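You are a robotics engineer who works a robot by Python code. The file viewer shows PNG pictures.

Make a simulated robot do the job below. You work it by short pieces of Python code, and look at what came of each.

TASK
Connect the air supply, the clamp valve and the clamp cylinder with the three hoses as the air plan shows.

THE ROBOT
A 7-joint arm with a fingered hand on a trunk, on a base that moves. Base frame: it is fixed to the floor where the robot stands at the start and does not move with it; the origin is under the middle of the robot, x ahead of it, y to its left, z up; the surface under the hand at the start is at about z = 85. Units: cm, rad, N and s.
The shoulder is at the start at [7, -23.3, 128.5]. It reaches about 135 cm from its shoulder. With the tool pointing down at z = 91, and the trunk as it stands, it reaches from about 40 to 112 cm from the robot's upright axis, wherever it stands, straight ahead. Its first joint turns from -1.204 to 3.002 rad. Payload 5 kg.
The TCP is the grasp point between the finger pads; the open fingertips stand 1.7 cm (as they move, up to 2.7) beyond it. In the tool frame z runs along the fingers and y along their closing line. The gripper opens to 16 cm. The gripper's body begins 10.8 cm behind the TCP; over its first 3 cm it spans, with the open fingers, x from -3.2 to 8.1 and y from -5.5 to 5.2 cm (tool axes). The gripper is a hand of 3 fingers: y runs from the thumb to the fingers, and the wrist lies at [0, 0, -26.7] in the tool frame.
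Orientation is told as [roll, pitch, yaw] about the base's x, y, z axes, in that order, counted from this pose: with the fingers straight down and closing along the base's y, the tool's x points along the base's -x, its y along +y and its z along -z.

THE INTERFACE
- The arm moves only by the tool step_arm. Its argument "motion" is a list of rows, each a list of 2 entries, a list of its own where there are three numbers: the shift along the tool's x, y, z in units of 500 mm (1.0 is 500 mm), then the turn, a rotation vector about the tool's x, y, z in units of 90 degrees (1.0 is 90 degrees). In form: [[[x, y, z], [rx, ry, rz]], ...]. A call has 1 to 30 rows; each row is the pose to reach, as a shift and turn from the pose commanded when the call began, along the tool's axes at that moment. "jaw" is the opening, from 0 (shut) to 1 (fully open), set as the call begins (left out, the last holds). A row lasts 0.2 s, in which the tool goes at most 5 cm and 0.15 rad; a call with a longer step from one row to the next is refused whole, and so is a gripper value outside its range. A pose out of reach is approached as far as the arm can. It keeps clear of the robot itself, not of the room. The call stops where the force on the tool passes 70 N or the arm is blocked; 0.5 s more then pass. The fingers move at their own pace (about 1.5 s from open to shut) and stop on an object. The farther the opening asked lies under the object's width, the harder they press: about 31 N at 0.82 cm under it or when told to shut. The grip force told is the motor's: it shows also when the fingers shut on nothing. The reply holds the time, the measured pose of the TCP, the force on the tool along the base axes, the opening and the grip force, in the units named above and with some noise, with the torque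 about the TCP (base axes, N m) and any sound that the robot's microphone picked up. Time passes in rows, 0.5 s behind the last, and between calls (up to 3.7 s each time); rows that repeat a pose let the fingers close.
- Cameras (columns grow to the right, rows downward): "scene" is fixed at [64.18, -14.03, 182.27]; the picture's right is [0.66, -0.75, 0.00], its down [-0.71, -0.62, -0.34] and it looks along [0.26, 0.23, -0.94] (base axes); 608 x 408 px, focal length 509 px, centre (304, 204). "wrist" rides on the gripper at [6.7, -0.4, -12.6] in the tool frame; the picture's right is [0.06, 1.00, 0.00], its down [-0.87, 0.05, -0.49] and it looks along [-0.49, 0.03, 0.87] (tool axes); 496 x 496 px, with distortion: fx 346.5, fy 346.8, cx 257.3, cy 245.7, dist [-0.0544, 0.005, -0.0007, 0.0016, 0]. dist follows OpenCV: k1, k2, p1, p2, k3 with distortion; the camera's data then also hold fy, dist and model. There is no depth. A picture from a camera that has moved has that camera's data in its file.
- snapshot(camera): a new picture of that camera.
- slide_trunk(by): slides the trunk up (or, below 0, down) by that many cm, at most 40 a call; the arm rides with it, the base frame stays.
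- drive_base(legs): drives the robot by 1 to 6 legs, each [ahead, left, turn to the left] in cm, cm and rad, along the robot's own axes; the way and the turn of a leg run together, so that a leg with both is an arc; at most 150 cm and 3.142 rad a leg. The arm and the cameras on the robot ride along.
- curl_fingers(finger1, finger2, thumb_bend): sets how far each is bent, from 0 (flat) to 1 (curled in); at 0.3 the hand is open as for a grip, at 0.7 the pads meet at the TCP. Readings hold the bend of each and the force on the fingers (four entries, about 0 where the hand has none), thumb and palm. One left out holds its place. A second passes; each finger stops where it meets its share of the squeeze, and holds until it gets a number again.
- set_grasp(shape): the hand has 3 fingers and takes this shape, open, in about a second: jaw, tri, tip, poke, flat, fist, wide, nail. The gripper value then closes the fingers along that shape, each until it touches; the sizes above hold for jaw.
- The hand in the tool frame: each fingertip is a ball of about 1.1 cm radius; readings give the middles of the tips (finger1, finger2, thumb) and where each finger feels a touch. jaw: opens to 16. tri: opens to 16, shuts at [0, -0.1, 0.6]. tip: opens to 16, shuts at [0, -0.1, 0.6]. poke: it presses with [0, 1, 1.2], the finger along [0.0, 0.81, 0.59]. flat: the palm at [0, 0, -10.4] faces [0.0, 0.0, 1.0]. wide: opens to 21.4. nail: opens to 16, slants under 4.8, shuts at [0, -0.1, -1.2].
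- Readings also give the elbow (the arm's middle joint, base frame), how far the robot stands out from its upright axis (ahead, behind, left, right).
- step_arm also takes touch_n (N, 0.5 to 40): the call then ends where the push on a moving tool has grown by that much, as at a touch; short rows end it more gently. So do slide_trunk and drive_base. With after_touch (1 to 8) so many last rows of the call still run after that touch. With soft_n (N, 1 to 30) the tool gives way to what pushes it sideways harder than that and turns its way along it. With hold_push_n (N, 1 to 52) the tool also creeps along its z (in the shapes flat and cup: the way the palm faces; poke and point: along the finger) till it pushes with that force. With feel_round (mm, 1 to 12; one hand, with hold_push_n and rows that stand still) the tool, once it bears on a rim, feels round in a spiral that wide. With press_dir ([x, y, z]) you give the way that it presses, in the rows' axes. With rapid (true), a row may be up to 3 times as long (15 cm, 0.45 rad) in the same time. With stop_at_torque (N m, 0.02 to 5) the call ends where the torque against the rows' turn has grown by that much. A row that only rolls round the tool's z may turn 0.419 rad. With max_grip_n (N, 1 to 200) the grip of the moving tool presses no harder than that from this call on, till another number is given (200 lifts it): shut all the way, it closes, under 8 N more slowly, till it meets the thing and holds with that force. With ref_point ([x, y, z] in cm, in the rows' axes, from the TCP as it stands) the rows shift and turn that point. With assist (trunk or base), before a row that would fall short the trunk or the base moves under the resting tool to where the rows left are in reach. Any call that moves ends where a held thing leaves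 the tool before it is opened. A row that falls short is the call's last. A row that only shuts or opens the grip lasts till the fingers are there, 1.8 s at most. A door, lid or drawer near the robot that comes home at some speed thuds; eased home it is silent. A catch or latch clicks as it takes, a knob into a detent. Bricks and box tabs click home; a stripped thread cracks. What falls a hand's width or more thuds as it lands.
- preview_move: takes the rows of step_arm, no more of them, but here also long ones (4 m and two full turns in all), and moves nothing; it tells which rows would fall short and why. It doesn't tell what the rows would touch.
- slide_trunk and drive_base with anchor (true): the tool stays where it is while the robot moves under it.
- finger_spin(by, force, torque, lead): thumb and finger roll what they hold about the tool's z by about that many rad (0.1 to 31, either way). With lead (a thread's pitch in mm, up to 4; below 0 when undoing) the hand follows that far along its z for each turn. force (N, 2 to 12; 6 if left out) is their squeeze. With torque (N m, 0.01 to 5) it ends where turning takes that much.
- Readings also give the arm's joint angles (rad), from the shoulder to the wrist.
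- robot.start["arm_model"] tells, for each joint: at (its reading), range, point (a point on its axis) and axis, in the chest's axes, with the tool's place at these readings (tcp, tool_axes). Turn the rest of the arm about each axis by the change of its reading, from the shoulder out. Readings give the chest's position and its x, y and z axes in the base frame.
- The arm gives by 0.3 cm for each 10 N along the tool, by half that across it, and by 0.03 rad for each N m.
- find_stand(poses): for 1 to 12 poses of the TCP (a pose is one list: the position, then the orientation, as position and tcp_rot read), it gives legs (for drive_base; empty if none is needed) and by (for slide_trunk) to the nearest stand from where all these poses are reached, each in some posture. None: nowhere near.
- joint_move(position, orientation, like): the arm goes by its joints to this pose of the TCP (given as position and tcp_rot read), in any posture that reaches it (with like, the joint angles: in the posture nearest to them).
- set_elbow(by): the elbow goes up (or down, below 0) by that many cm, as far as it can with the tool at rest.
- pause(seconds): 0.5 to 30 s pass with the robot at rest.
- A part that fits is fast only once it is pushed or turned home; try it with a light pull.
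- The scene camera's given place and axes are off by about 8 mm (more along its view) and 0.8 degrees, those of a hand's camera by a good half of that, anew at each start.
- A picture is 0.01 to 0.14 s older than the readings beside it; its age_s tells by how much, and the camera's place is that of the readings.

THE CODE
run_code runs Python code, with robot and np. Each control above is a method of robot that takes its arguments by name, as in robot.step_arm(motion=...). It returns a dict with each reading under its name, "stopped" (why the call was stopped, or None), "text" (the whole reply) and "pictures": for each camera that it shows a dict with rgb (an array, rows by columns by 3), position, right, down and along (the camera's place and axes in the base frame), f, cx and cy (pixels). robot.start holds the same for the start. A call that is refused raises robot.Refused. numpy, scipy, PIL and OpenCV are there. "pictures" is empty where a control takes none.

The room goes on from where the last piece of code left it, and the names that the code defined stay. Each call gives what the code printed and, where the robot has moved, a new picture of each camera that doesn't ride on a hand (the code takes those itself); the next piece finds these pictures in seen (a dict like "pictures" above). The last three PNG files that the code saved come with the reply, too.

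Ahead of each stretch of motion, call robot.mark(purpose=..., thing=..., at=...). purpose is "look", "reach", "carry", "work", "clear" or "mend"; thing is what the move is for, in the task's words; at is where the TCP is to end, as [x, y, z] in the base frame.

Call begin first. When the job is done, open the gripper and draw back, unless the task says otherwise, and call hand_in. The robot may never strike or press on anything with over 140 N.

Request:
begin()

```text
The code runs in /workdir/runs/start0.
time: 0.0
position: [67.77, 15.75, 114.54]
tcp_rot: [0.002, 0.001, 0.001]
contact_force: [-0.8, -0.8, 0.9]
ft_torque: [0.02, 0.01, -0.01]
width: 16.01
gripper_force: 0.1
shape: jaw
bend: [0.3, 0.3, 0.3]
finger forces: [0.0, 0.1, 0.1, 0.1, 0.1, 0.0]
fingertips: [[1.45, 8.98, 0.72], [-1.49, 8.97, 0.73], [0.03, -9.23, 0.48]]
joint angles: [2.023, 0.12, -1.681, 1.695, -1.461, 0.435, 1.574]
elbow: [57.73, -26.58, 152.54]
trunk travel left (down, up): [-67.5, 26.5]
robot x, y, heading: [0.09, 0.07, -0.003]
stands out: [72.7, 28.0, 28.0, 33.2]
chest position: [0.54, -0.16, 128.39]
chest axes: [[1.0, 0.0, -0.0048], [0.0, 1.0, 0.0014], [0.0048, -0.0014, 1.0]]
at 0 s; pictures: scene
```

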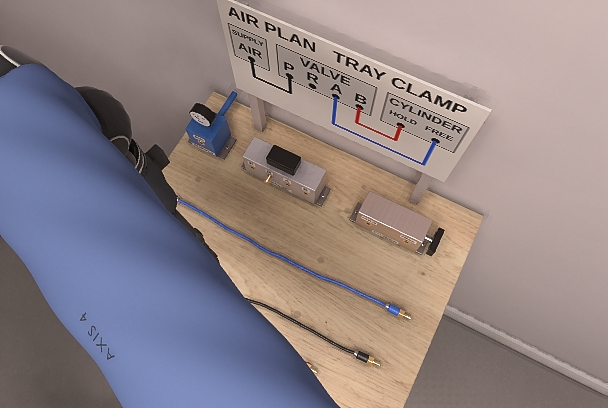

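```python
from PIL import Image
import cv2, json
print({k:(v if k not in('pictures',) else None) for k,v in robot.start.items()})
s=robot.snapshot(camera='scene'); w=robot.snapshot(camera='wrist')
print(s['text']); print(w['text'])
ps=s['pictures']['scene']; pw=w['pictures']['wrist']
print({k:v for k,v in ps.items() if k!='rgb'}); print({k:v for k,v in pw.items() if k!='rgb'})
Image.fromarray(ps['rgb']).resize((1824,1224),Image.LANCZOS).save('s.png')
Image.fromarray(pw['rgb']).resize((992,992),Image.LANCZOS).save('w.png')
```

```text
{'stopped': None, 'text': 'time: 0.0\nposition: [67.77, 15.75, 114.54]\ntcp_rot: [0.002, 0.001, 0.001]\ncontact_force: [-0.8, -0.8, 0.9]\nft_torque: [0.02, 0.01, -0.01]\nwidth: 16.01\ngripper_force: 0.1\nshape: jaw\nbend: [0.3, 0.3, 0.3]\nfinger forces: [0.0, 0.1, 0.1, 0.1, 0.1, 0.0]\nfingertips: [[1.45, 8.98, 0.72], [-1.49, 8.97, 0.73], [0.03, -9.23, 0.48]]\njoint angles: [2.023, 0.12, -1.681, 1.695, -1.461, 0.435, 1.574]\nelbow: [57.73, -26.58, 152.54]\ntrunk travel left (down, up): [-67.5, 26.5]\nrobot x, y, heading: [0.09, 0.07, -0.003]\nstands out: [72.7, 28.0, 28.0, 33.2]\nchest position: [0.54, -0.16, 128.39]\nchest axes: [[1.0, 0.0, -0.0048], [0.0, 1.0, 0.0014], [0.0048, -0.0014, 1.0]]', 'time': 0.0, 'position': [67.77, 15.75, 114.54], 'tcp_rot': [0.002, 0.001, 0.001], 'contact_force': [-0.8, -0.8, 0.9], 'ft_torque': [0.02, 0.01, -0.01], 'width': 16.01, 'gripper_force': 0.1, 'shape': 'jaw', 'bend': [0.3, 0.3, 0.3], 'finger forces': [0.0, 0.1, 0.1, 0.1, 0.1, 0.0], 'fingertips': [[1.45, 8.98, 0.72], [-1.49, 8.97, 0.73], [0.03, -9.23, 0.48]], 'joint angles': [2.023, 0.12, -1.681, 1.695, -1.461, 0.435, 1.574], 'elbow': [57.73, -26.58, 152.54], 'trunk travel left (down, up)': [-67.5, 26.5], 'robot x, y, heading': [0.09, 0.07, -0.003], 'stands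 out': [72.7, 28.0, 28.0, 33.2], 'chest position': [0.54, -0.16, 128.39], 'chest axes': [[1.0, 0.0, -0.0048], [0.0, 1.0, 0.0014], [0.0048, -0.0014, 1.0]], 'pictures': None, 'arm_model': {'at': [2.02196, 0.12025, -1.68005, 1.69541, -1.46102, 0.43371, 1.57464], 'range': [[-1.15192, 2.96706], [-0.40143, 2.56563], [-2.56563, 2.56563], [0.03491, 2.51327], [-1.46608, 1.46608], [-2.00713, 2.00713], [-3.00197, 3.00197]], 'point': [[6.39, -14.34, 0.11], [6.39, -23.14, 0.12], [21.41, -25.15, 7.49], [57.03, -26.12, 24.5], [62.27, 16.06, 21.84], [66.3, 16.06, 13.32], [66.35, 16.05, 7.82]], 'axis': [[0.0, -1.0, 0.0014], [0.4403, -0.0013, -0.8978], [0.8914, -0.1193, 0.4373], [-0.4259, 0.1096, 0.8981], [0.9037, 0.0043, 0.4281], [-0.0038, 1.0, -0.0019], [0.0086, -0.0018, -1.0]], 'slides': [False, False, False, False, False, False, False], 'tcp': [66.53, 16.01, -13.35], 'tool_axes': [[-1.0, 0.0, -0.0086], [0.0001, 1.0, -0.0018], [0.0086, -0.0018, -1.0]]}}
taken
taken
{'position': array([ 64.18, -14.03, 182.27]), 'right': array([ 0.6585, -0.7526,  0.    ]), 'down': array([-0.7072, -0.6188, -0.3419]), 'along': array([ 0.2573,  0.2252, -0.9397]), 'f': 508.8, 'cx': 304.0, 'cy': 204.0, 'age_s': 0.059}
{'position': array([ 61.02,  15.27, 127.14]), 'right': array([-6.180e-02,  9.981e-01,  5.000e-04]), 'down': array([0.8695, 0.0536, 0.491 ]), 'along': array([ 0.4901,  0.0308, -0.8711]), 'f': 346.5, 'cx': 257.3, 'cy': 245.7, 'fy': 346.8, 'dist': array([-0.0544,  0.005 , -0.0007,  0.0016,  0.    ]), 'model': 'radial', 'age_s': 0.033}
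at 0 s; pictures: s.png, w.png
```

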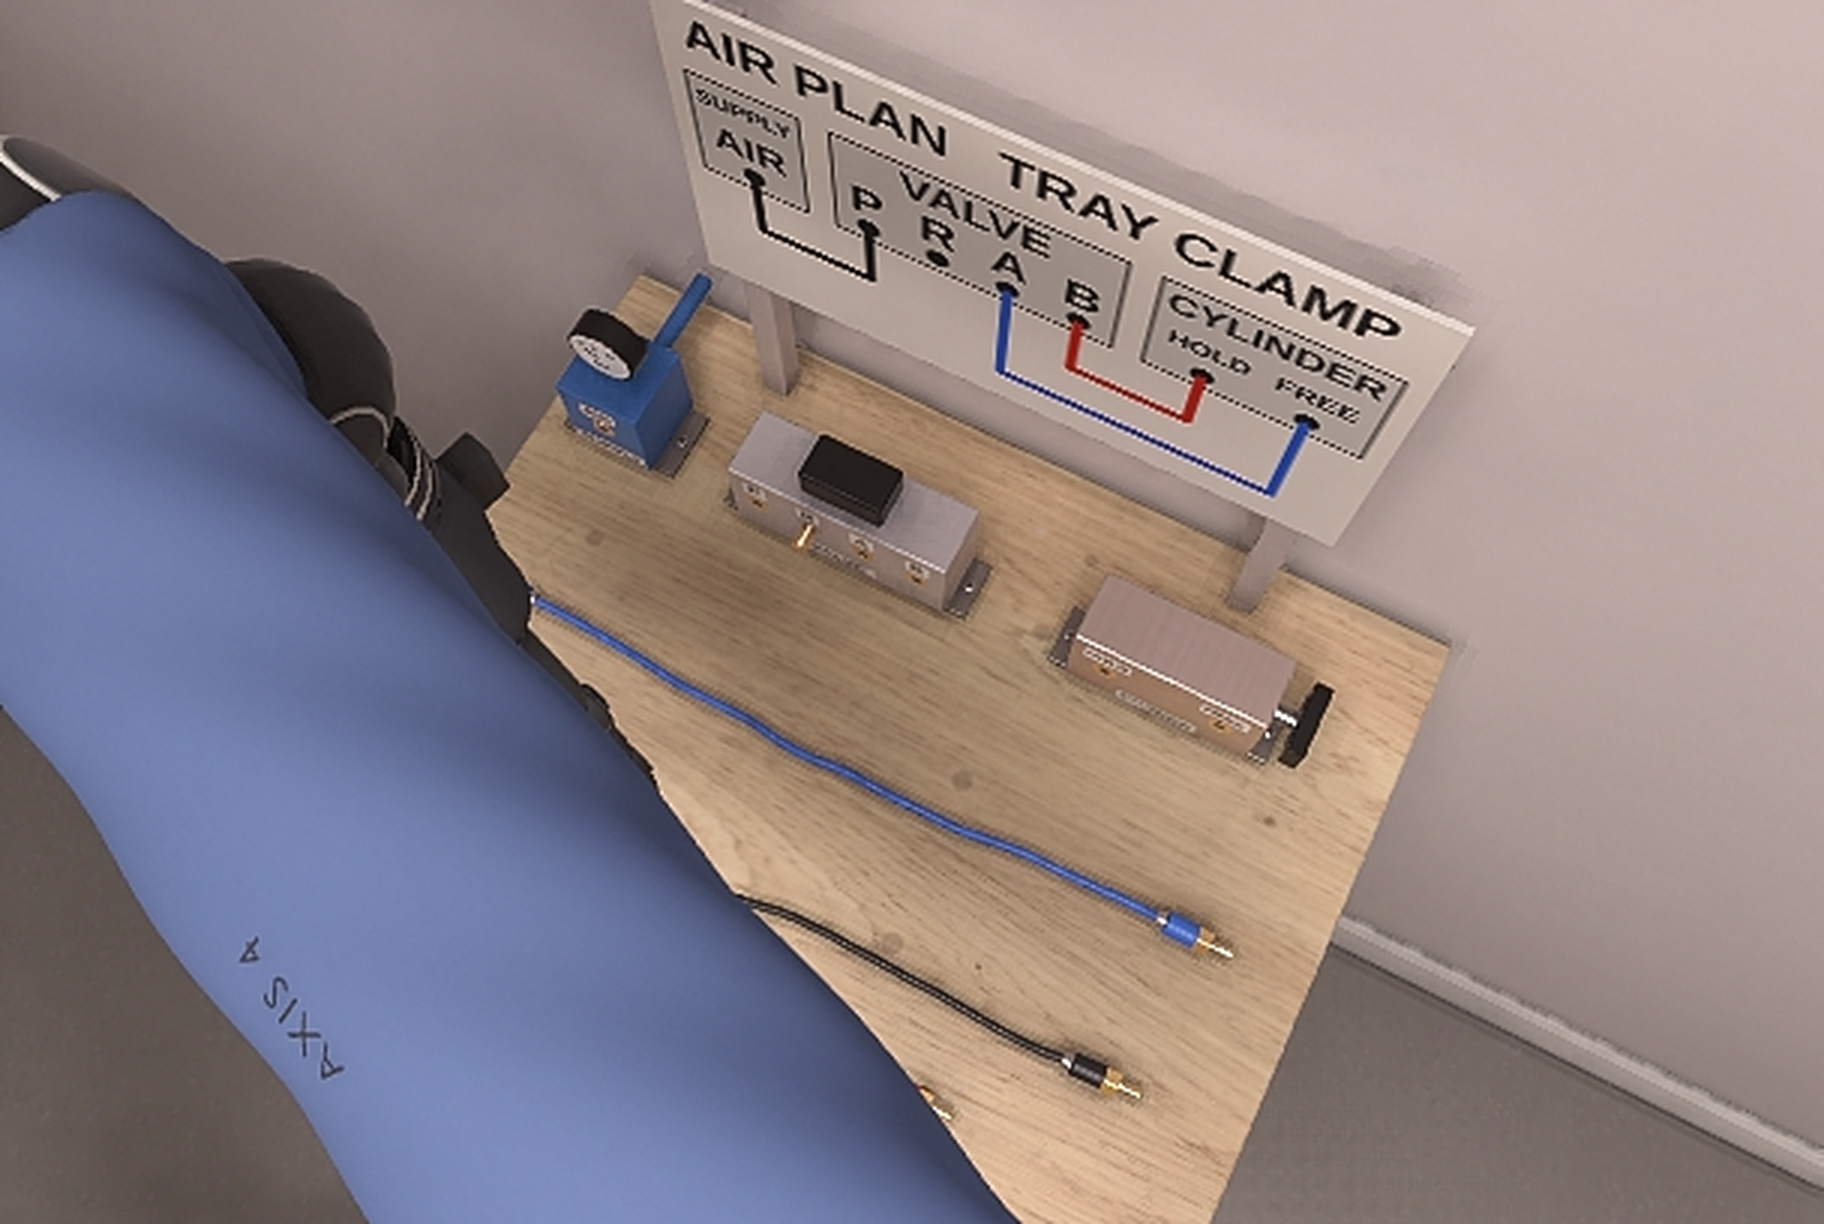

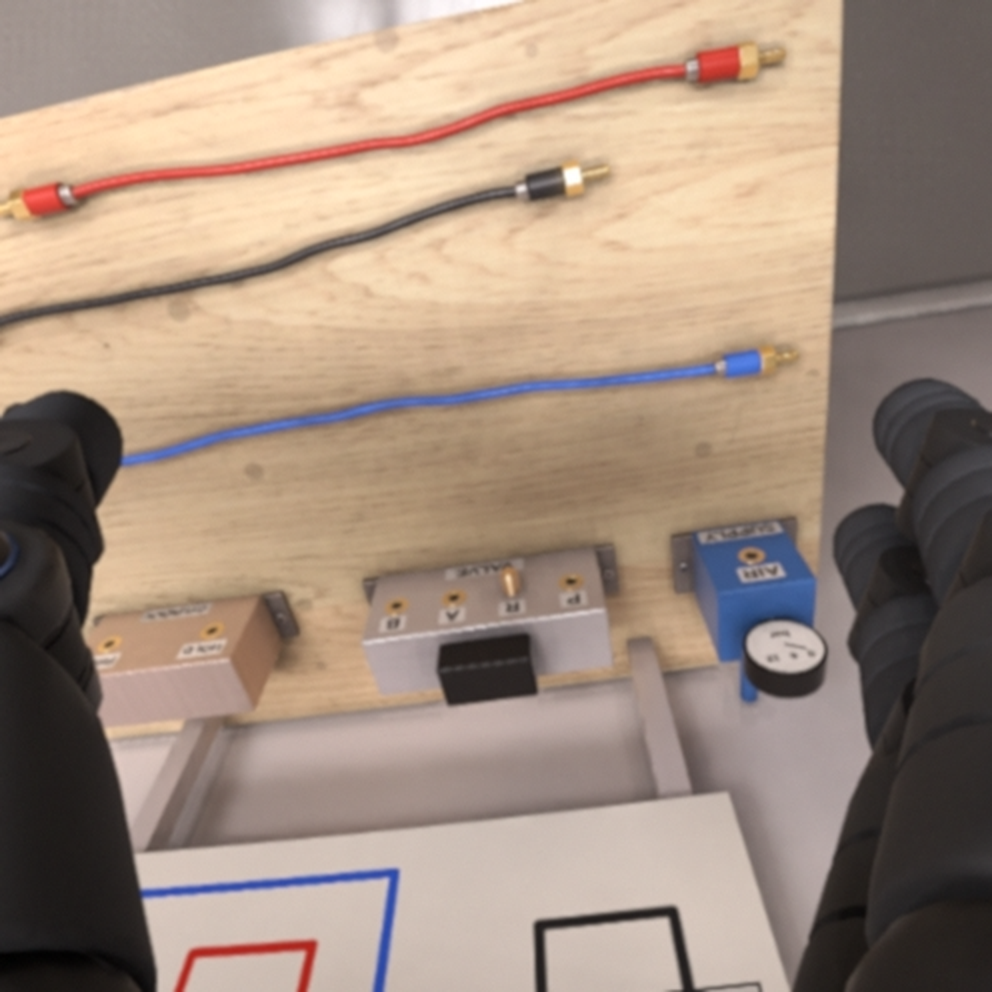

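```python
from scipy.spatial.transform import Rotation as Rot
np.set_printoptions(precision=2,suppress=True,linewidth=150)
def ray(p,uv):
    u,v=uv
    if 'dist' in p:
        K=np.array([[p['f'],0,p['cx']],[0,p['fy'],p['cy']],[0,0,1.]])
        x,y=cv2.undistortPoints(np.array([[[u,v]]],float),K,np.array(p['dist'],float))[0,0]
    else:
        x,y=(u-p['cx'])/p['f'],(v-p['cy'])/p['f']
    d=x*np.array(p['right'])+y*np.array(p['down'])+np.array(p['along'])
    return np.array(p['position'],float),d/np.linalg.norm(d)
def onz(p,uv,z):
    o,d=ray(p,uv); return o+d*(z-o[2])/d[2]
def proj(p,X):
    X=np.atleast_2d(X).astype(float)-np.array(p['position'])
    c=np.stack([X@p['right'],X@p['down'],X@p['along']],1)
    x=c[:,0]/c[:,2]; y=c[:,1]/c[:,2]
    if 'dist' in p:
        k1,k2,p1,p2,k3=p['dist']; r2=x*x+y*y; g=1+k1*r2+k2*r2*r2
        x,y=x*g+2*p1*x*y+p2*(r2+2*x*x), y*g+p1*(r2+2*y*y)+2*p2*x*y
    return np.squeeze(np.stack([p['f']*x+p['cx'],p.get('fy',p['f'])*y+p['cy']],1))
def tri(obs):
    A=np.zeros((3,3));b=np.zeros(3);rs=[]
    for p,uv in obs:
        o,d=ray(p,uv);M=np.eye(3)-np.outer(d,d);A+=M;b+=M@o;rs.append((o,M))
    X=np.linalg.solve(A,b)
    return X,[round(float(np.linalg.norm(M@(X-o))),2) for o,M in rs]
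def crop(p,box,sc,name=None,grid=10,marks=None):
    x0,y0,x1,y1=box
    rgb=p['rgb'] if isinstance(p,dict) else p
    im=cv2.resize(rgb[y0:y1,x0:x1],None,fx=sc,fy=sc,interpolation=cv2.INTER_CUBIC).copy()
    if grid:
        for x in range(-(-x0//grid)*grid,x1,grid):
            X=int((x-x0+.5)*sc); cv2.line(im,(X,0),(X,8),(0,255,0),1); cv2.putText(im,str(x),(X-12,20),0,0.38,(0,255,0),1)
        for y in range(-(-y0//grid)*grid,y1,grid):
            Y=int((y-y0+.5)*sc); cv2.line(im,(0,Y),(8,Y),(0,255,0),1); cv2.putText(im,str(y),(10,Y+4),0,0.38,(0,255,0),1)
    if marks is not None:
        for u,v in np.atleast_2d(marks):
            cv2.drawMarker(im,(int(round((u-x0+.5)*sc-.5)),int(round((v-y0+.5)*sc-.5))),(255,0,255),cv2.MARKER_CROSS,9,1)
    if name: Image.fromarray(im).save(name)
    return im
def avg(cam,n=6):
    P=[robot.snapshot(camera=cam)['pictures'][cam] for i in range(n)]
    p=dict(P[-1]); p['rgb']=np.clip(np.mean([q['rgb'].astype(float) for q in P],0)+.5,0,255).astype(np.uint8)
    for k in('position','right','down','along'): p[k]=np.mean([q[k] for q in P],0)
    return p
S0=avg('scene');W0=avg('wrist')
crop(S0,(175,95,335,215),9,'a.png');crop(S0,(290,180,450,390),6,'b.png');crop(W0,(20,240,430,370),4,'c.png',grid=20)
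```

```text
at 0 s; pictures: a.png, b.png, c.png
```

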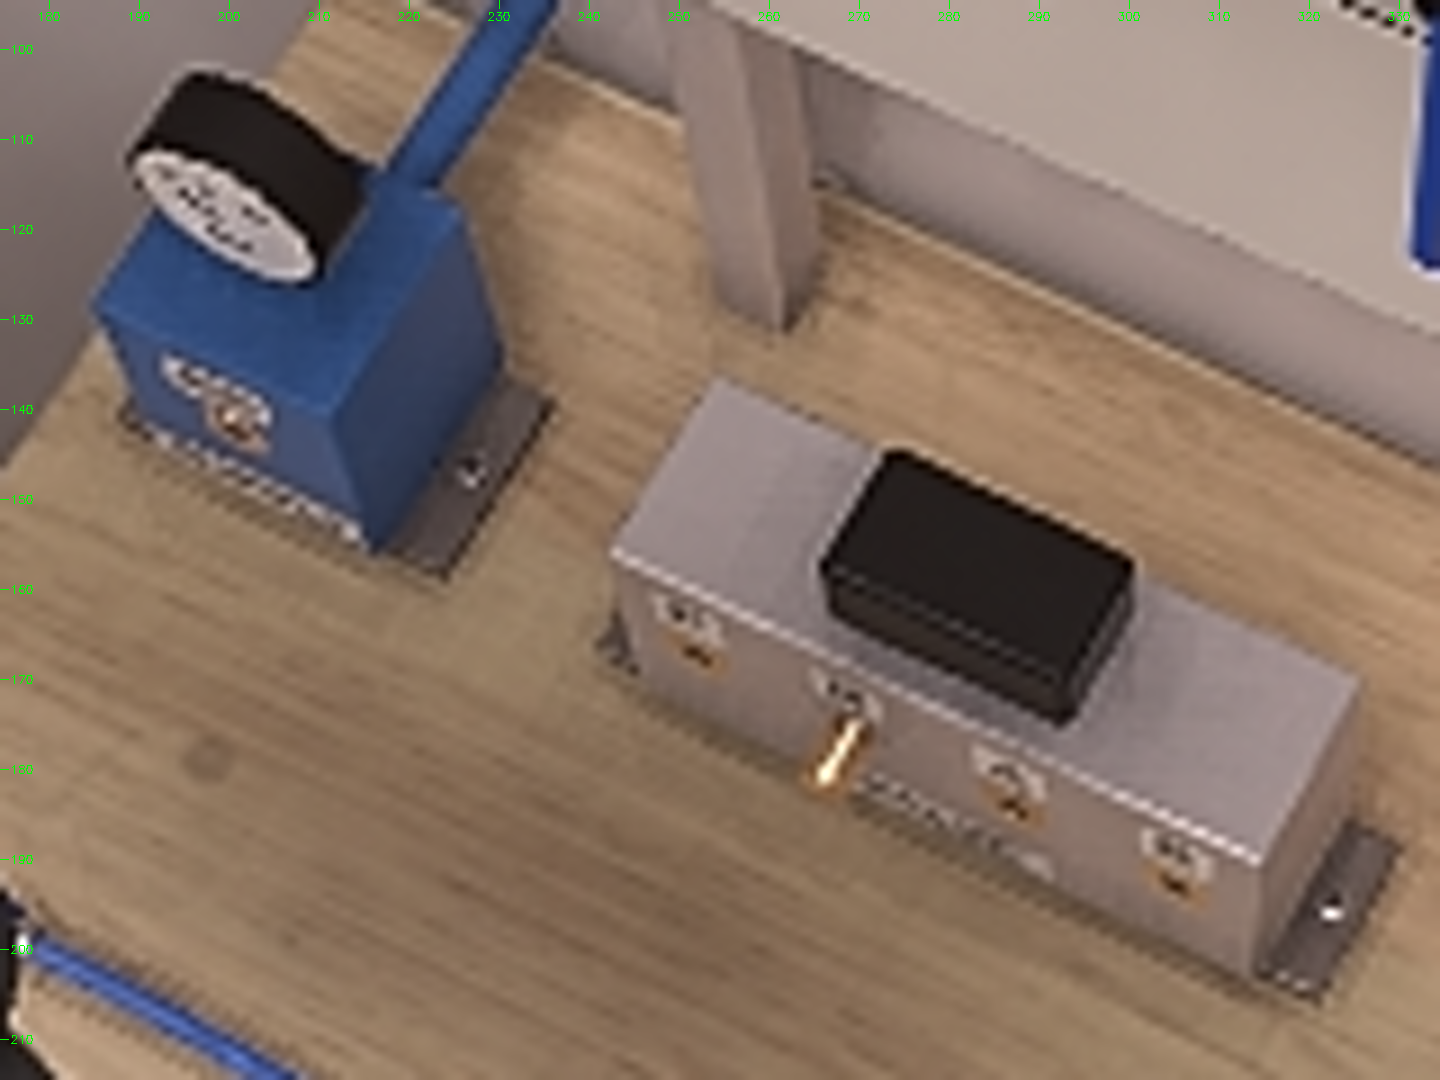

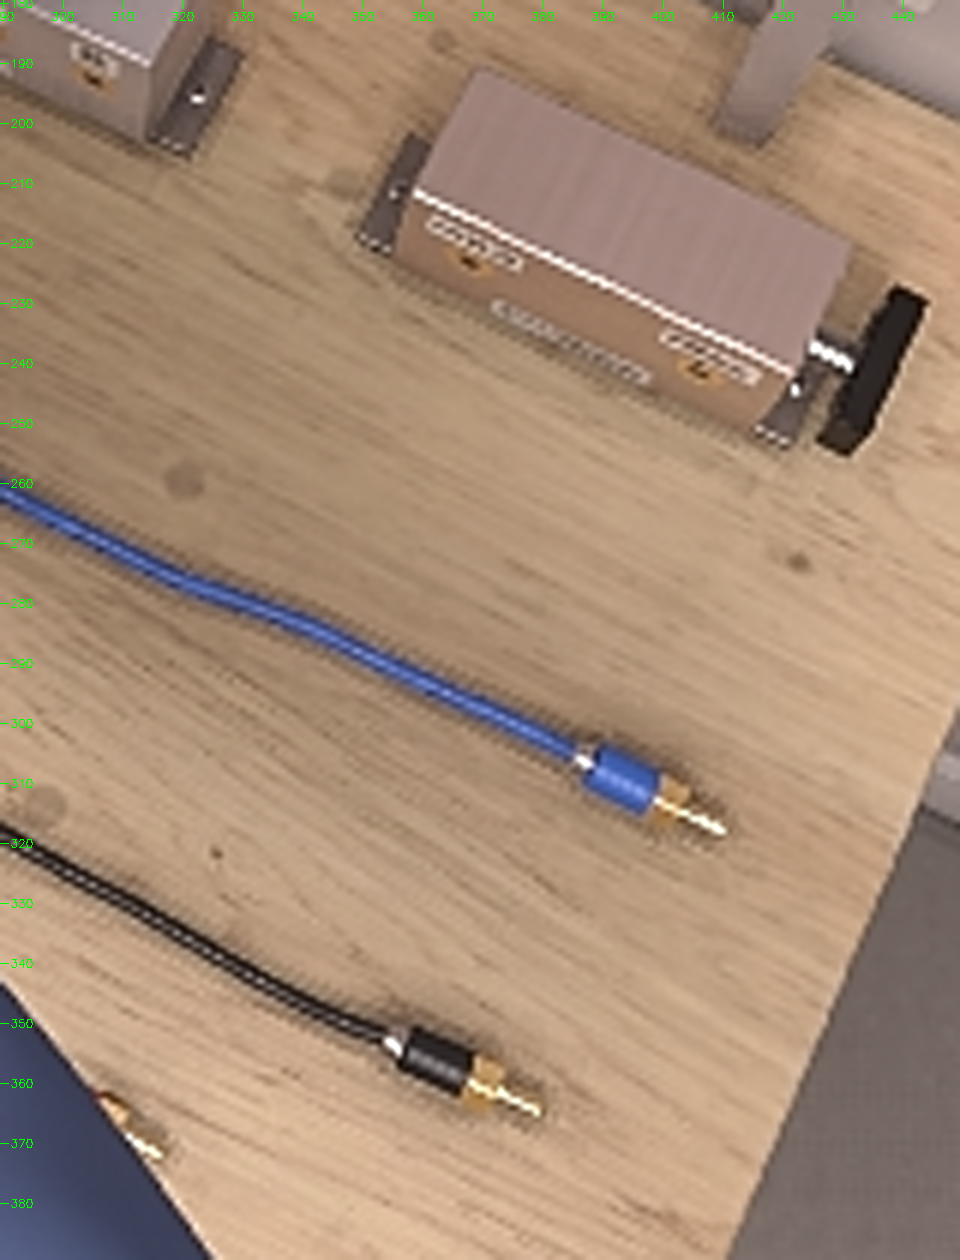

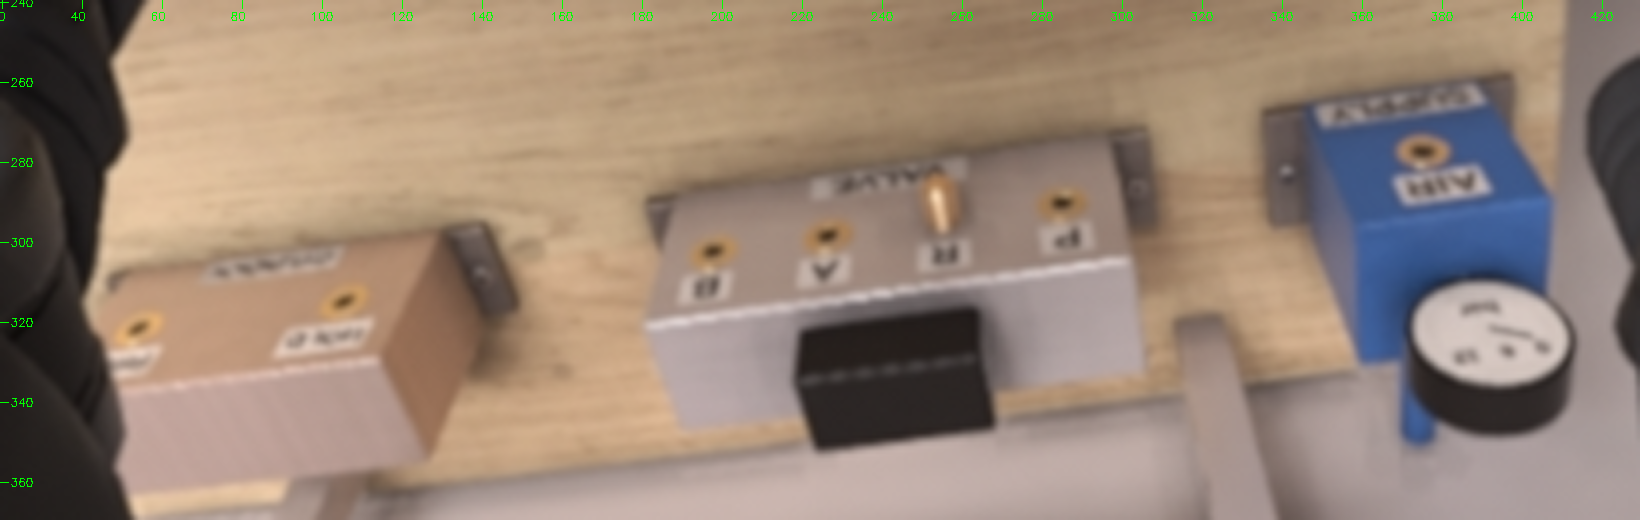

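```python
ob={'AIR':((200.5,141.5),(375.2,277.2)),'P':((252.3,166.8),(285.0,290.2)),'A':((287.5,184.2),(226.5,298.3)),'B':((305.3,193.2),(197.7,302.2)),'HOLD':((367.8,223),(105.6,314.7)),'FREE':((406.3,241),(54.5,321.5)),
'knot1':((197.6,179),(351.3,224.8)),'knot2':((320,259.7),(126.5,235)),'knot3':((296.7,314),(89.5,154)),
'vTL':((242.5,155.5),(301.5,304.5)),'vTR':((314.5,190),(181,320.5)),'cTL':((358.5,211.3),(114,329.5)),'sTR':((211.3,140),(359,296)),'sTL':((184.7,128.3),(407,289))}
for k,(a,b) in ob.items(): print(k,*tri([(S0,a),(W0,b)]))
crop(W0,(320,10,410,60),12,'a.png');crop(W0,(240,70,330,120),12,'b.png');crop(W0,(340,155,430,205),12,'c.png')
```

```text
AIR [85.74 32.42 90.04] [0.2, 0.2]
P [88.5  20.79 90.08] [0.15, 0.15]
A [90.28 13.05 90.17] [0.14, 0.14]
B [91.11  9.17 90.29] [0.14, 0.14]
HOLD [94.25 -3.78 90.36] [0.22, 0.22]
FREE [ 96.15 -11.45  90.41] [0.29, 0.29]
knot1 [80.25 28.97 86.04] [0.06, 0.06]
knot2 [83.78 -0.95 86.  ] [0.19, 0.19]
knot3 [73.05 -4.35 85.7 ] [0.19, 0.19]
vTL [88.14 22.59 93.36] [0.15, 0.15]
vTR [91.8   7.49 93.35] [0.19, 0.19]
cTL [93.87 -1.42 93.53] [0.2, 0.2]
sTR [86.68 29.65 92.97] [0.14, 0.14]
sTL [84.99 35.19 93.36] [0.15, 0.15]
at 0 s; pictures: a.png, b.png, c.png
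```

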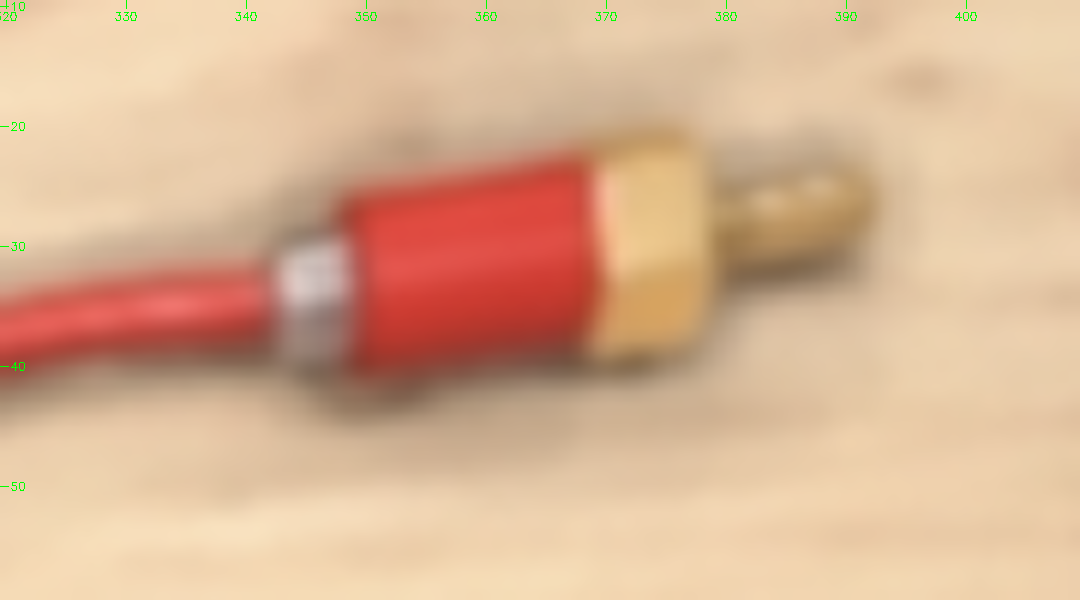

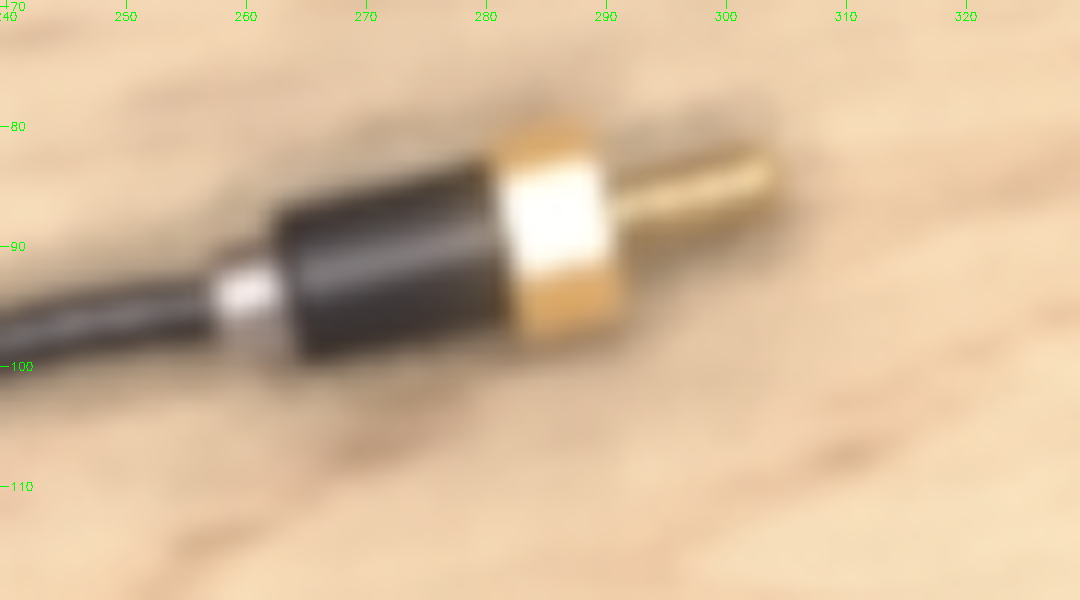

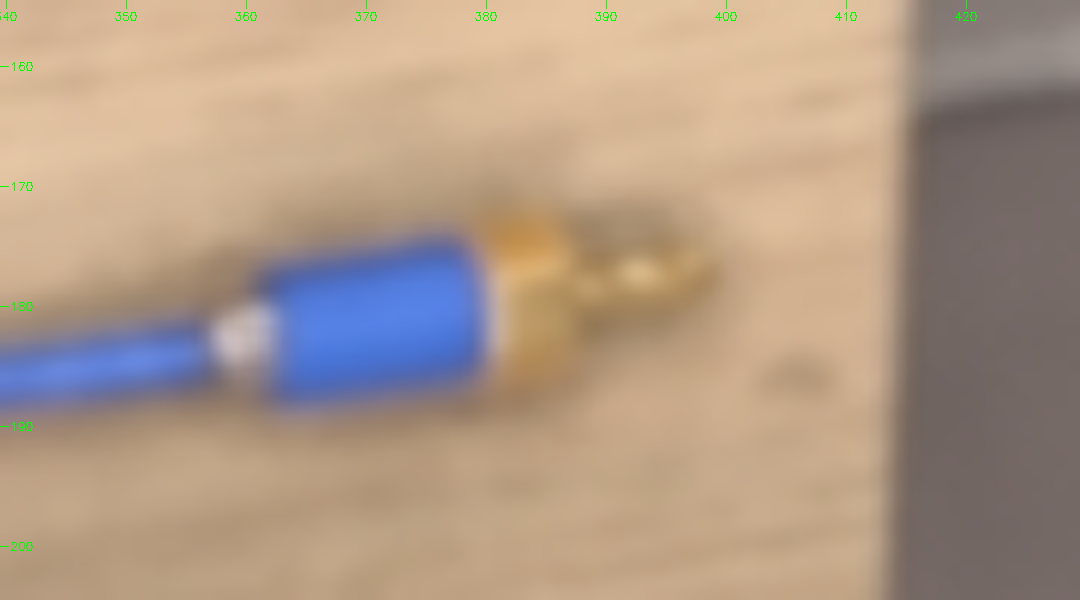

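```python
for z in (85.8,86.6):
  print('z',z)
  for n,p,pts in [('redL',W0,[(342.5,34.5),(348.5,33.3),(369,30.5),(378.5,28.8),(392.5,26.3),(358,24),(360,39.5)]),
                ('blkL',W0,[(257.3,94.8),(263,93.7),(281.5,89.7),(290.3,87.6),(304.5,84.7),(271,84.7),(273.5,98.3)]),
                ('bluL',W0,[(357,183.3),(361.7,182.7),(379.5,180.3),(387.5,179),(399.5,177),(369.5,175.3),(371,187.3)]),
                ('bluR',S0,[(385,305.3),(388,306.8),(398.7,312),(403,314),(410.5,317.7),(395.5,305.5),(391.5,313.5)]),
                ('blkR',S0,[(354,352.8),(357,354.2),(367.8,359.3),(372.5,361.3),(380,364.7),(364.5,352.3),(360.5,360.5)])]:
    X=np.array([onz(p,q,z) for q in pts]); d=X[4]-X[0]
    print(n,'sleeve mid',(X[1]+X[2])/2,'seg',np.linalg.norm(np.diff(X[:5],axis=0),axis=1),'dia',np.linalg.norm(X[5]-X[6]).round(2),'ang',np.degrees(np.arctan2(d[1],d[0])).round(1))
# top-down rectified
def ortho(p,z,xr=(50,110),yr=(-30,45),s=14):
    xs=np.arange(xr[1],xr[0],-1/s); ys=np.arange(yr[1],yr[0],-1/s)
    XX,YY=np.meshgrid(xs,ys,indexing='ij')
    uv=proj(p,np.stack([XX.ravel(),YY.ravel(),np.full(XX.size,z)],1)).reshape(*XX.shape,2).astype(np.float32)
    im=cv2.remap(p['rgb'],uv[...,0],uv[...,1],cv2.INTER_CUBIC)
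    st=5 if s<30 else 1
    for x in range(-(-int(xr[0])//st)*st,int(xr[1])+1,st):
        Y=int((xr[1]-x)*s); cv2.line(im,(0,Y),(10,Y),(0,255,0),1); cv2.putText(im,str(x),(12,Y+4),0,.4,(0,255,0),1)
    for y in range(-(-int(yr[0])//st)*st,int(yr[1])+1,st):
        X=int((yr[1]-y)*s); cv2.line(im,(X,0),(X,10),(0,255,0),1); cv2.putText(im,str(y),(X-8,22),0,.4,(0,255,0),1)
    return im
Image.fromarray(ortho(W0,86.3)).save('a.png');Image.fromarray(ortho(S0,86.3)).save('b.png')
```

```text
z 85.8
redL sleeve mid [58.32 25.61 85.8 ] seg [0.62 2.12 0.98 1.44] dia 1.46 ang 102.8
blkL sleeve mid [64.71 17.16 85.8 ] seg [0.64 2.08 0.98 1.57] dia 1.44 ang 105.0
bluL sleeve mid [74.25 30.26 85.8 ] seg [0.59 2.22 0.99 1.49] dia 1.62 ang 102.8
bluR sleeve mid [ 85.8  -17.38  85.8 ] seg [0.62 2.18 0.86 1.52] dia 1.71 ang -75.2
blkR sleeve mid [ 75.34 -18.37  85.8 ] seg [0.59 2.13 0.91 1.45] dia 1.63 ang -72.9
z 86.6
redL sleeve mid [58.38 25.41 86.6 ] seg [0.61 2.08 0.96 1.42] dia 1.43 ang 102.8
blkL sleeve mid [64.64 17.12 86.6 ] seg [0.63 2.04 0.97 1.54] dia 1.41 ang 105.0
bluL sleeve mid [73.99 29.97 86.6 ] seg [0.57 2.17 0.97 1.46] dia 1.58 ang 102.8
bluR sleeve mid [ 85.62 -17.36  86.6 ] seg [0.61 2.16 0.86 1.5 ] dia 1.69 ang -75.2
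blkR sleeve mid [ 75.25 -18.34  86.6 ] seg [0.59 2.11 0.9  1.44] dia 1.62 ang -72.9
at 0 s; pictures: a.png, b.png
```

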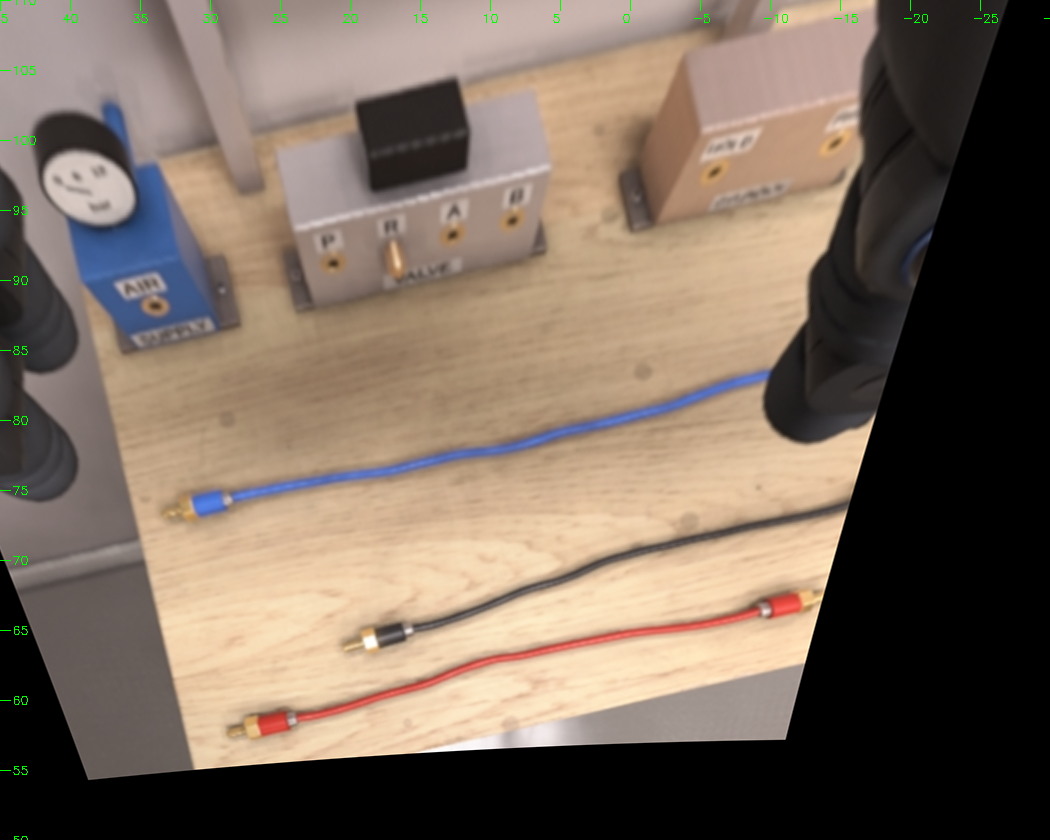

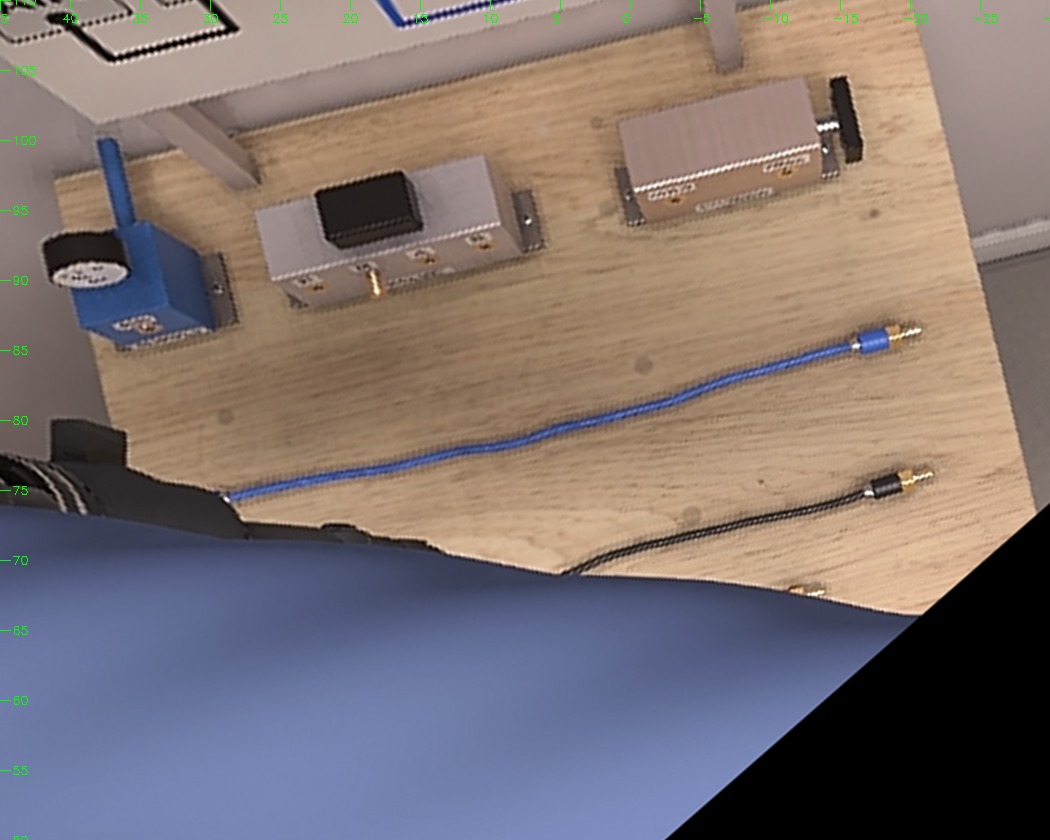

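```python
robot.mark(purpose='reach',thing='blue hose, right plug',at=[85.6,-17.4,87.3])
r=robot.set_grasp(shape='tip'); print(r['text'])
R0=np.diag([-1.,1,-1])
def Rof(rpy): return Rot.from_euler('xyz',rpy).as_matrix()@R0
def rpyof(R): return Rot.from_matrix(R@R0.T).as_euler('xyz')
def Ryp(yaw,lean=0,roll=0):
    # yaw deg about z; lean deg: fingers point forward; roll deg about the plug axis
    return Rot.from_euler('z',yaw,degrees=True).as_matrix()@Rot.from_euler('x',roll,degrees=True).as_matrix()@Rot.from_euler('y',-lean,degrees=True).as_matrix()@R0
cmdP=np.array(r['position']);cmdR=Rof(r['tcp_rot'])
def rows_for(poses,P=None,R=None):
    P=cmdP if P is None else P; R=cmdR if R is None else R
    return [[list(map(float,R.T@(p-P)/50)),list(map(float,Rot.from_matrix(R.T@q).as_rotvec()/(np.pi/2)))] for p,q in poses]
for nm,poses in {'bluR':[(np.array([85.6,-17.4,97]),Ryp(-75)),(np.array([85.6,-17.4,87.3]),Ryp(-75)),(np.array([93,-12,91]),Ryp(13.5))],
  'bluL':[(np.array([75,26,97]),Ryp(103)),(np.array([75,26,87.3]),Ryp(103)),(np.array([88,12.5,91]),Ryp(13.5))]}.items():
    print(nm,robot.preview_move(motion=rows_for(poses))['text'])
W1=avg('wrist',3); Image.fromarray(W1['rgb']).resize((992,992),Image.LANCZOS).save('w.png')
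```

```text
time: 0.9
position: [67.77, 15.79, 114.54]
tcp_rot: [0.002, 0.002, 0.001]
contact_force: [-0.8, -1.0, 0.1]
ft_torque: [0.0, -0.01, -0.03]
width: 16.01
gripper_force: 0.1
shape: tip
bend: [0.3, 0.3, 0.3]
finger forces: [0.1, 0.0, 0.0, 0.0, 0.0, 0.0]
fingertips: [[1.45, 8.98, 0.72], [-1.49, 8.97, 0.73], [0.03, -9.23, 0.48]]
joint angles: [2.021, 0.12, -1.679, 1.695, -1.461, 0.435, 1.574]
elbow: [57.73, -26.58, 152.54]
trunk travel left (down, up): [-67.5, 26.5]
robot x, y, heading: [0.09, 0.07, -0.003]
stands out: [72.7, 28.0, 28.0, 33.2]
chest position: [0.54, -0.16, 128.39]
chest axes: [[1.0, 0.0, -0.0048], [0.0, 1.0, 0.0015], [0.0048, -0.0015, 1.0]]
bluR every row is in reach
fingertips at the last pose, as now bent (base frame): [[89.2, -3.7, 90.4], [92.1, -3.0, 90.4], [94.9, -21.0, 90.6]]
bluL every row is in reach
fingertips at the last pose, as now bent (base frame): [[84.2, 20.8, 90.3], [87.1, 21.5, 90.3], [89.9, 3.5, 90.6]]
at 1 s; pictures: scene, w.png
```

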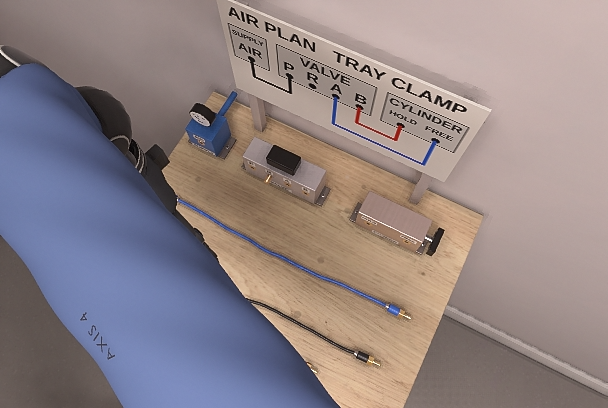

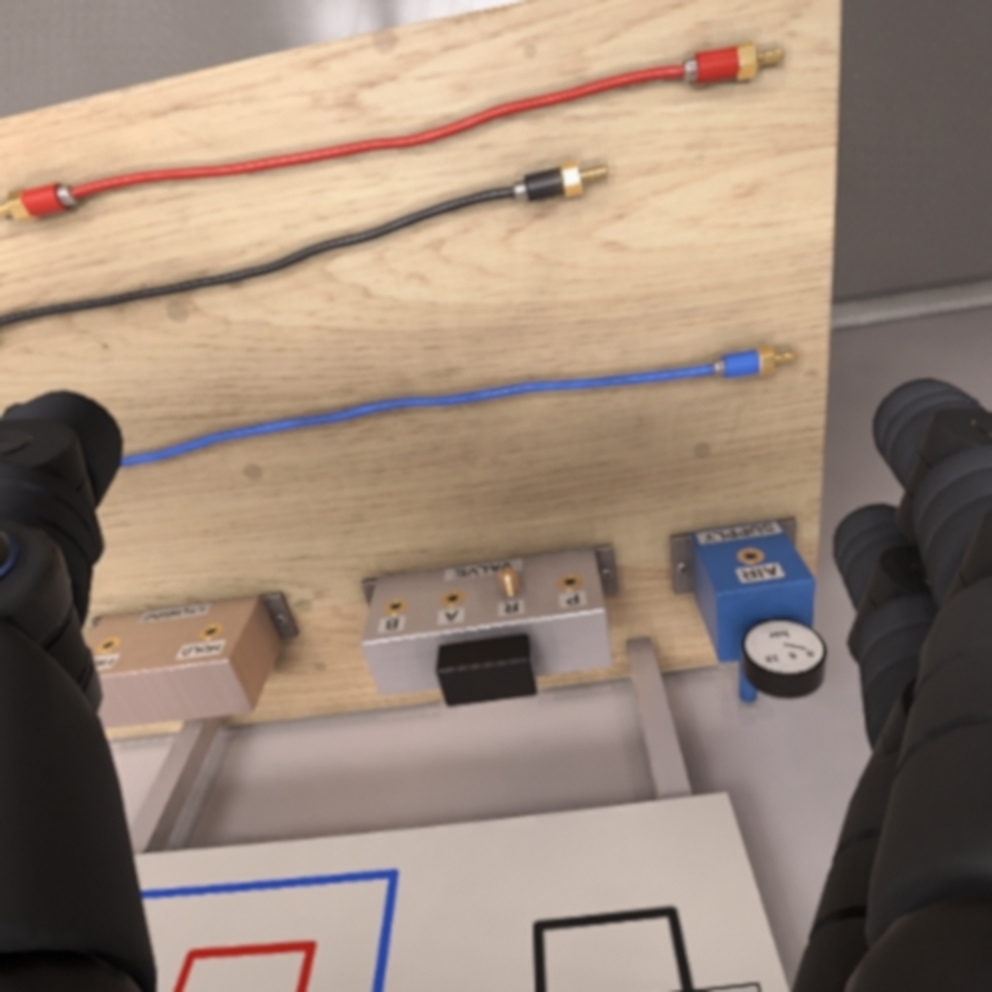

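```python
from scipy.interpolate import PchipInterpolator, CubicSpline
from scipy.spatial.transform import Slerp
LOG=[]
def brief(r,keys=('time','position','tcp_rot','contact_force','ft_torque','width','gripper_force','bend','finger forces','fingertips','joint angles','stopped')):
    print(' | '.join(f'{k}: {r.get(k)}' for k in keys))
    known=('time','position','tcp_rot','contact_force','ft_torque','width','gripper_force','shape','bend','finger forces','fingertips','joint angles','elbow','trunk travel','robot x','stands out','chest')
    for l in r['text'].split('\n'):
        if not l.startswith(known): print('   >>',l)
def path(wps,vmax=4.0,wmax=0.13,nmin=2,ease=True):
    P=np.array([cmdP]+[w[0] for w in wps],float); Rs=Rot.from_matrix([cmdR]+[w[1] for w in wps])
    ang=np.array([(Rs[i].inv()*Rs[i+1]).magnitude() for i in range(len(P)-1)])
    cost=np.maximum(np.maximum(np.linalg.norm(np.diff(P,axis=0),axis=1)/vmax,ang/wmax),1e-3)
    s=np.r_[0,np.cumsum(cost)]
    f=PchipInterpolator(s,P) if len(P)>2 else (lambda t: P[0]+np.outer(np.asarray(t)/s[-1],P[1]-P[0]))
    sl=Slerp(s,Rs)
    n=max(nmin,int(np.ceil(s[-1])))
    while True:
        w=np.ones(n)
        if ease and n>=4: w[0]=.5;w[-1]=.35;w[-2]=.75
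        t=np.minimum(np.cumsum(w)/w.sum()*s[-1],s[-1])
        pp=f(t); rr=sl(t)
        dp=np.linalg.norm(np.diff(np.vstack([cmdP,pp]),axis=0),axis=1).max()
        ra=Rot.concatenate([Rs[0],rr]); dr=(ra[:-1].inv()*ra[1:]).magnitude().max()
        if dp<=min(4.9,vmax*1.2) and dr<=min(.147,wmax*1.15): break
        n+=1
    return [(pp[i],rr[i].as_matrix()) for i in range(n)]
def run(poses,quiet=False,**kw):
    global cmdP,cmdR,last
    r=robot.step_arm(motion=rows_for(poses),**kw); last=r; LOG.append(r)
    if r['stopped'] or any(k in kw for k in('hold_push_n','soft_n')):
        cmdP=np.array(r['position']);cmdR=Rof(r['tcp_rot'])
    else:
        cmdP,cmdR=np.array(poses[-1][0],float),poses[-1][1]
    if not quiet: brief(r)
    return r
def go(wps,vmax=4.0,wmax=0.13,nmin=2,**kw):
    return run(path(wps,vmax,wmax,nmin),**kw)
WV={}
def look(name,n=4,save='w.png'):
    p=avg('wrist',n); p['tcp']=np.array(last['position']);p['R']=Rof(last['tcp_rot']);p['tips']=np.array(last['fingertips']); WV[name]=p
    if save: Image.fromarray(p['rgb']).resize((992,992),Image.LANCZOS).save(save)
    return p
W0['tcp']=np.array(robot.start['position']);W0['R']=Rof(robot.start['tcp_rot']);WV['W0']=W0
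wps=[(np.array([85.0,-15.2,96.]),Ryp(-75.2))]
pp=path(wps);print(len(pp),robot.preview_move(motion=rows_for(pp))['text'])
r=run(pp,jaw=4.5/16)
p=look('bluR_h')
```

```text
11 every row is in reach
fingertips at the last pose, as now bent (base frame): [[93.1, -11.5, 95.4], [93.8, -14.4, 95.4], [75.8, -17.6, 95.6]]
time: 3.7 | position: [84.88, -15.38, 95.84] | tcp_rot: [0.001, -0.004, -1.314] | contact_force: [0.2, 0.4, -0.1] | ft_torque: [-0.02, -0.04, -0.04] | width: 4.52 | gripper_force: 0.0 | bend: [0.59, 0.59, 0.58] | finger forces: [0.1, 0.0, 0.0, 0.0, 0.1, 0.0] | fingertips: [[1.5, 3.19, 0.5], [-1.46, 3.16, 0.66], [-0.02, -3.41, 0.41]] | joint angles: [1.923, 0.463, -2.079, 1.581, -1.225, 0.3, 2.409] | stopped: None
   >> joints allow a turn about the tool's z of: [0.698, -5.585]
at 4 s; pictures: scene, w.png
```

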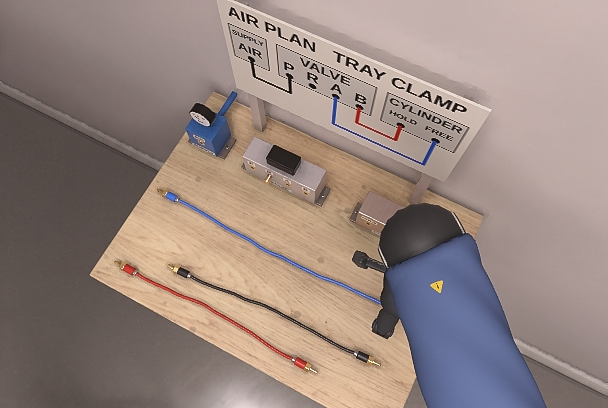

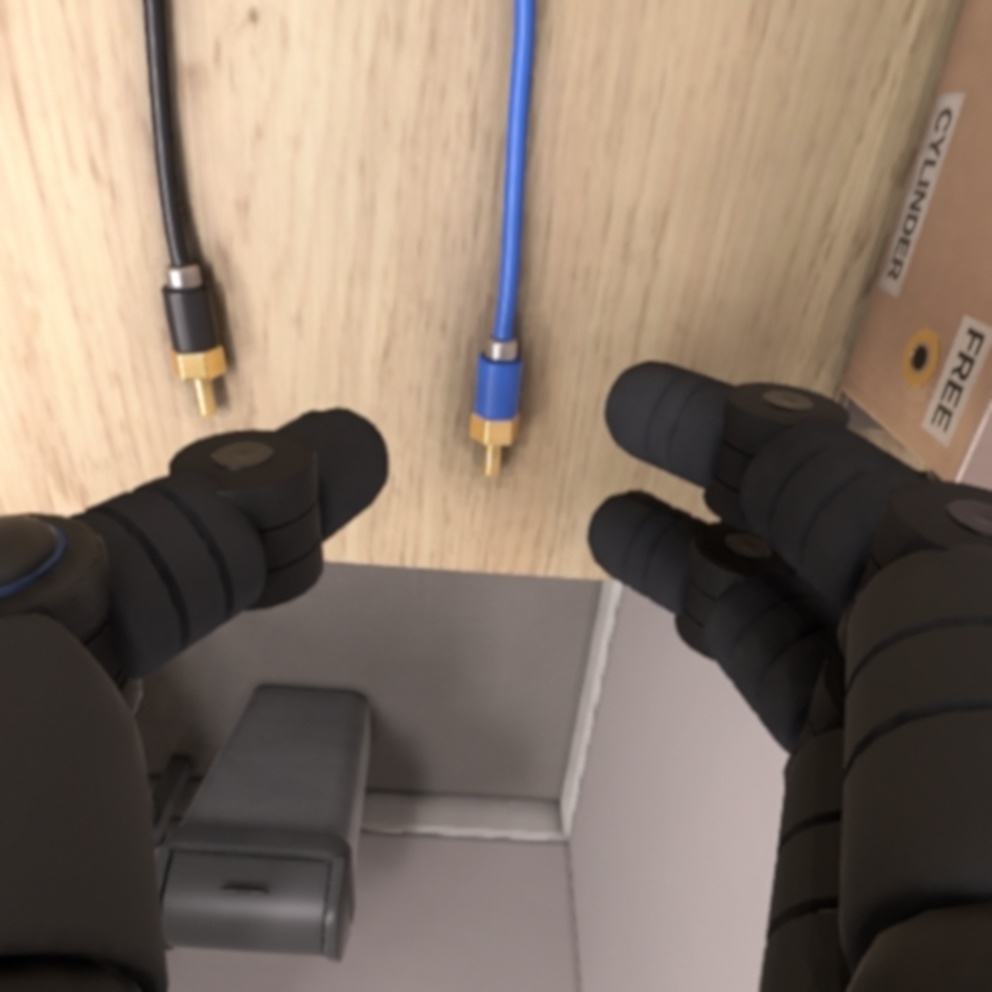

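```python
S1=avg('scene')
p=WV['bluR_h']
def mount(p):
    R=p['R'];Rc=np.stack([p['right'],p['down'],p['along']],1)
    return R.T@(p['position']-p['tcp']),R.T@Rc
for k in WV: print(k,mount(WV[k]))
tipsW=p['tcp']+p['tips']@p['R'].T
print(proj(p,tipsW))
def circ(p,C,rad):
    o=np.array(p['position']);d=C-o;D=np.linalg.norm(d);d/=D
    a=np.cross(d,[0,0,1.]);a/=np.linalg.norm(a);b=np.cross(d,a)
    t=np.linspace(0,2*np.pi,24,endpoint=False);rr=rad*np.sqrt(1-(rad/D)**2)
    return proj(p,C-d*rad**2/D+rr*(np.outer(np.cos(t),a)+np.outer(np.sin(t),b)))
g=dict(p);g['rgb']=(255*(p['rgb']/255.)**.55).astype(np.uint8)
crop(g,(80,150,440,330),4,'a.png',grid=20,marks=np.vstack([circ(p,c,1.1) for c in tipsW]))
def ontoolx(p,uv,x):
    o,d=ray(p,uv);o=p['R'].T@(o-p['tcp']);d=p['R'].T@d;return o+d*(x-o[0])/d[0]
print('knuckles',ontoolx(p,(394,200),2.7),ontoolx(p,(374,273),-.3),ontoolx(p,(121,228),1.2),ontoolx(p,(485,258),2.7))
Image.fromarray(ortho(S1,85.8)).save('b.png')
Image.fromarray(np.hstack([ortho(q,85.8,(68,98),(-26,4),20) for q in (S0,W0,p)])).save('c.png')
```

```text
W0 (array([  6.76,  -0.45, -12.59]), array([[ 0.06, -0.87, -0.49],
       [ 1.  ,  0.05,  0.03],
       [ 0.  , -0.49,  0.87]]))
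bluR_h (array([  6.73,  -0.37, -12.66]), array([[ 0.06, -0.87, -0.49],
       [ 1.  ,  0.06,  0.03],
       [-0.  , -0.49,  0.87]]))
[[336.07 203.2 ]
 [323.39 262.32]
 [175.44 228.29]]
knuckles [ 2.7   4.46 -1.91] [-0.3   4.5  -1.81] [ 1.2  -4.69 -2.16] [ 2.7   5.52 -5.51]
at 4 s; pictures: a.png, b.png, c.png
```

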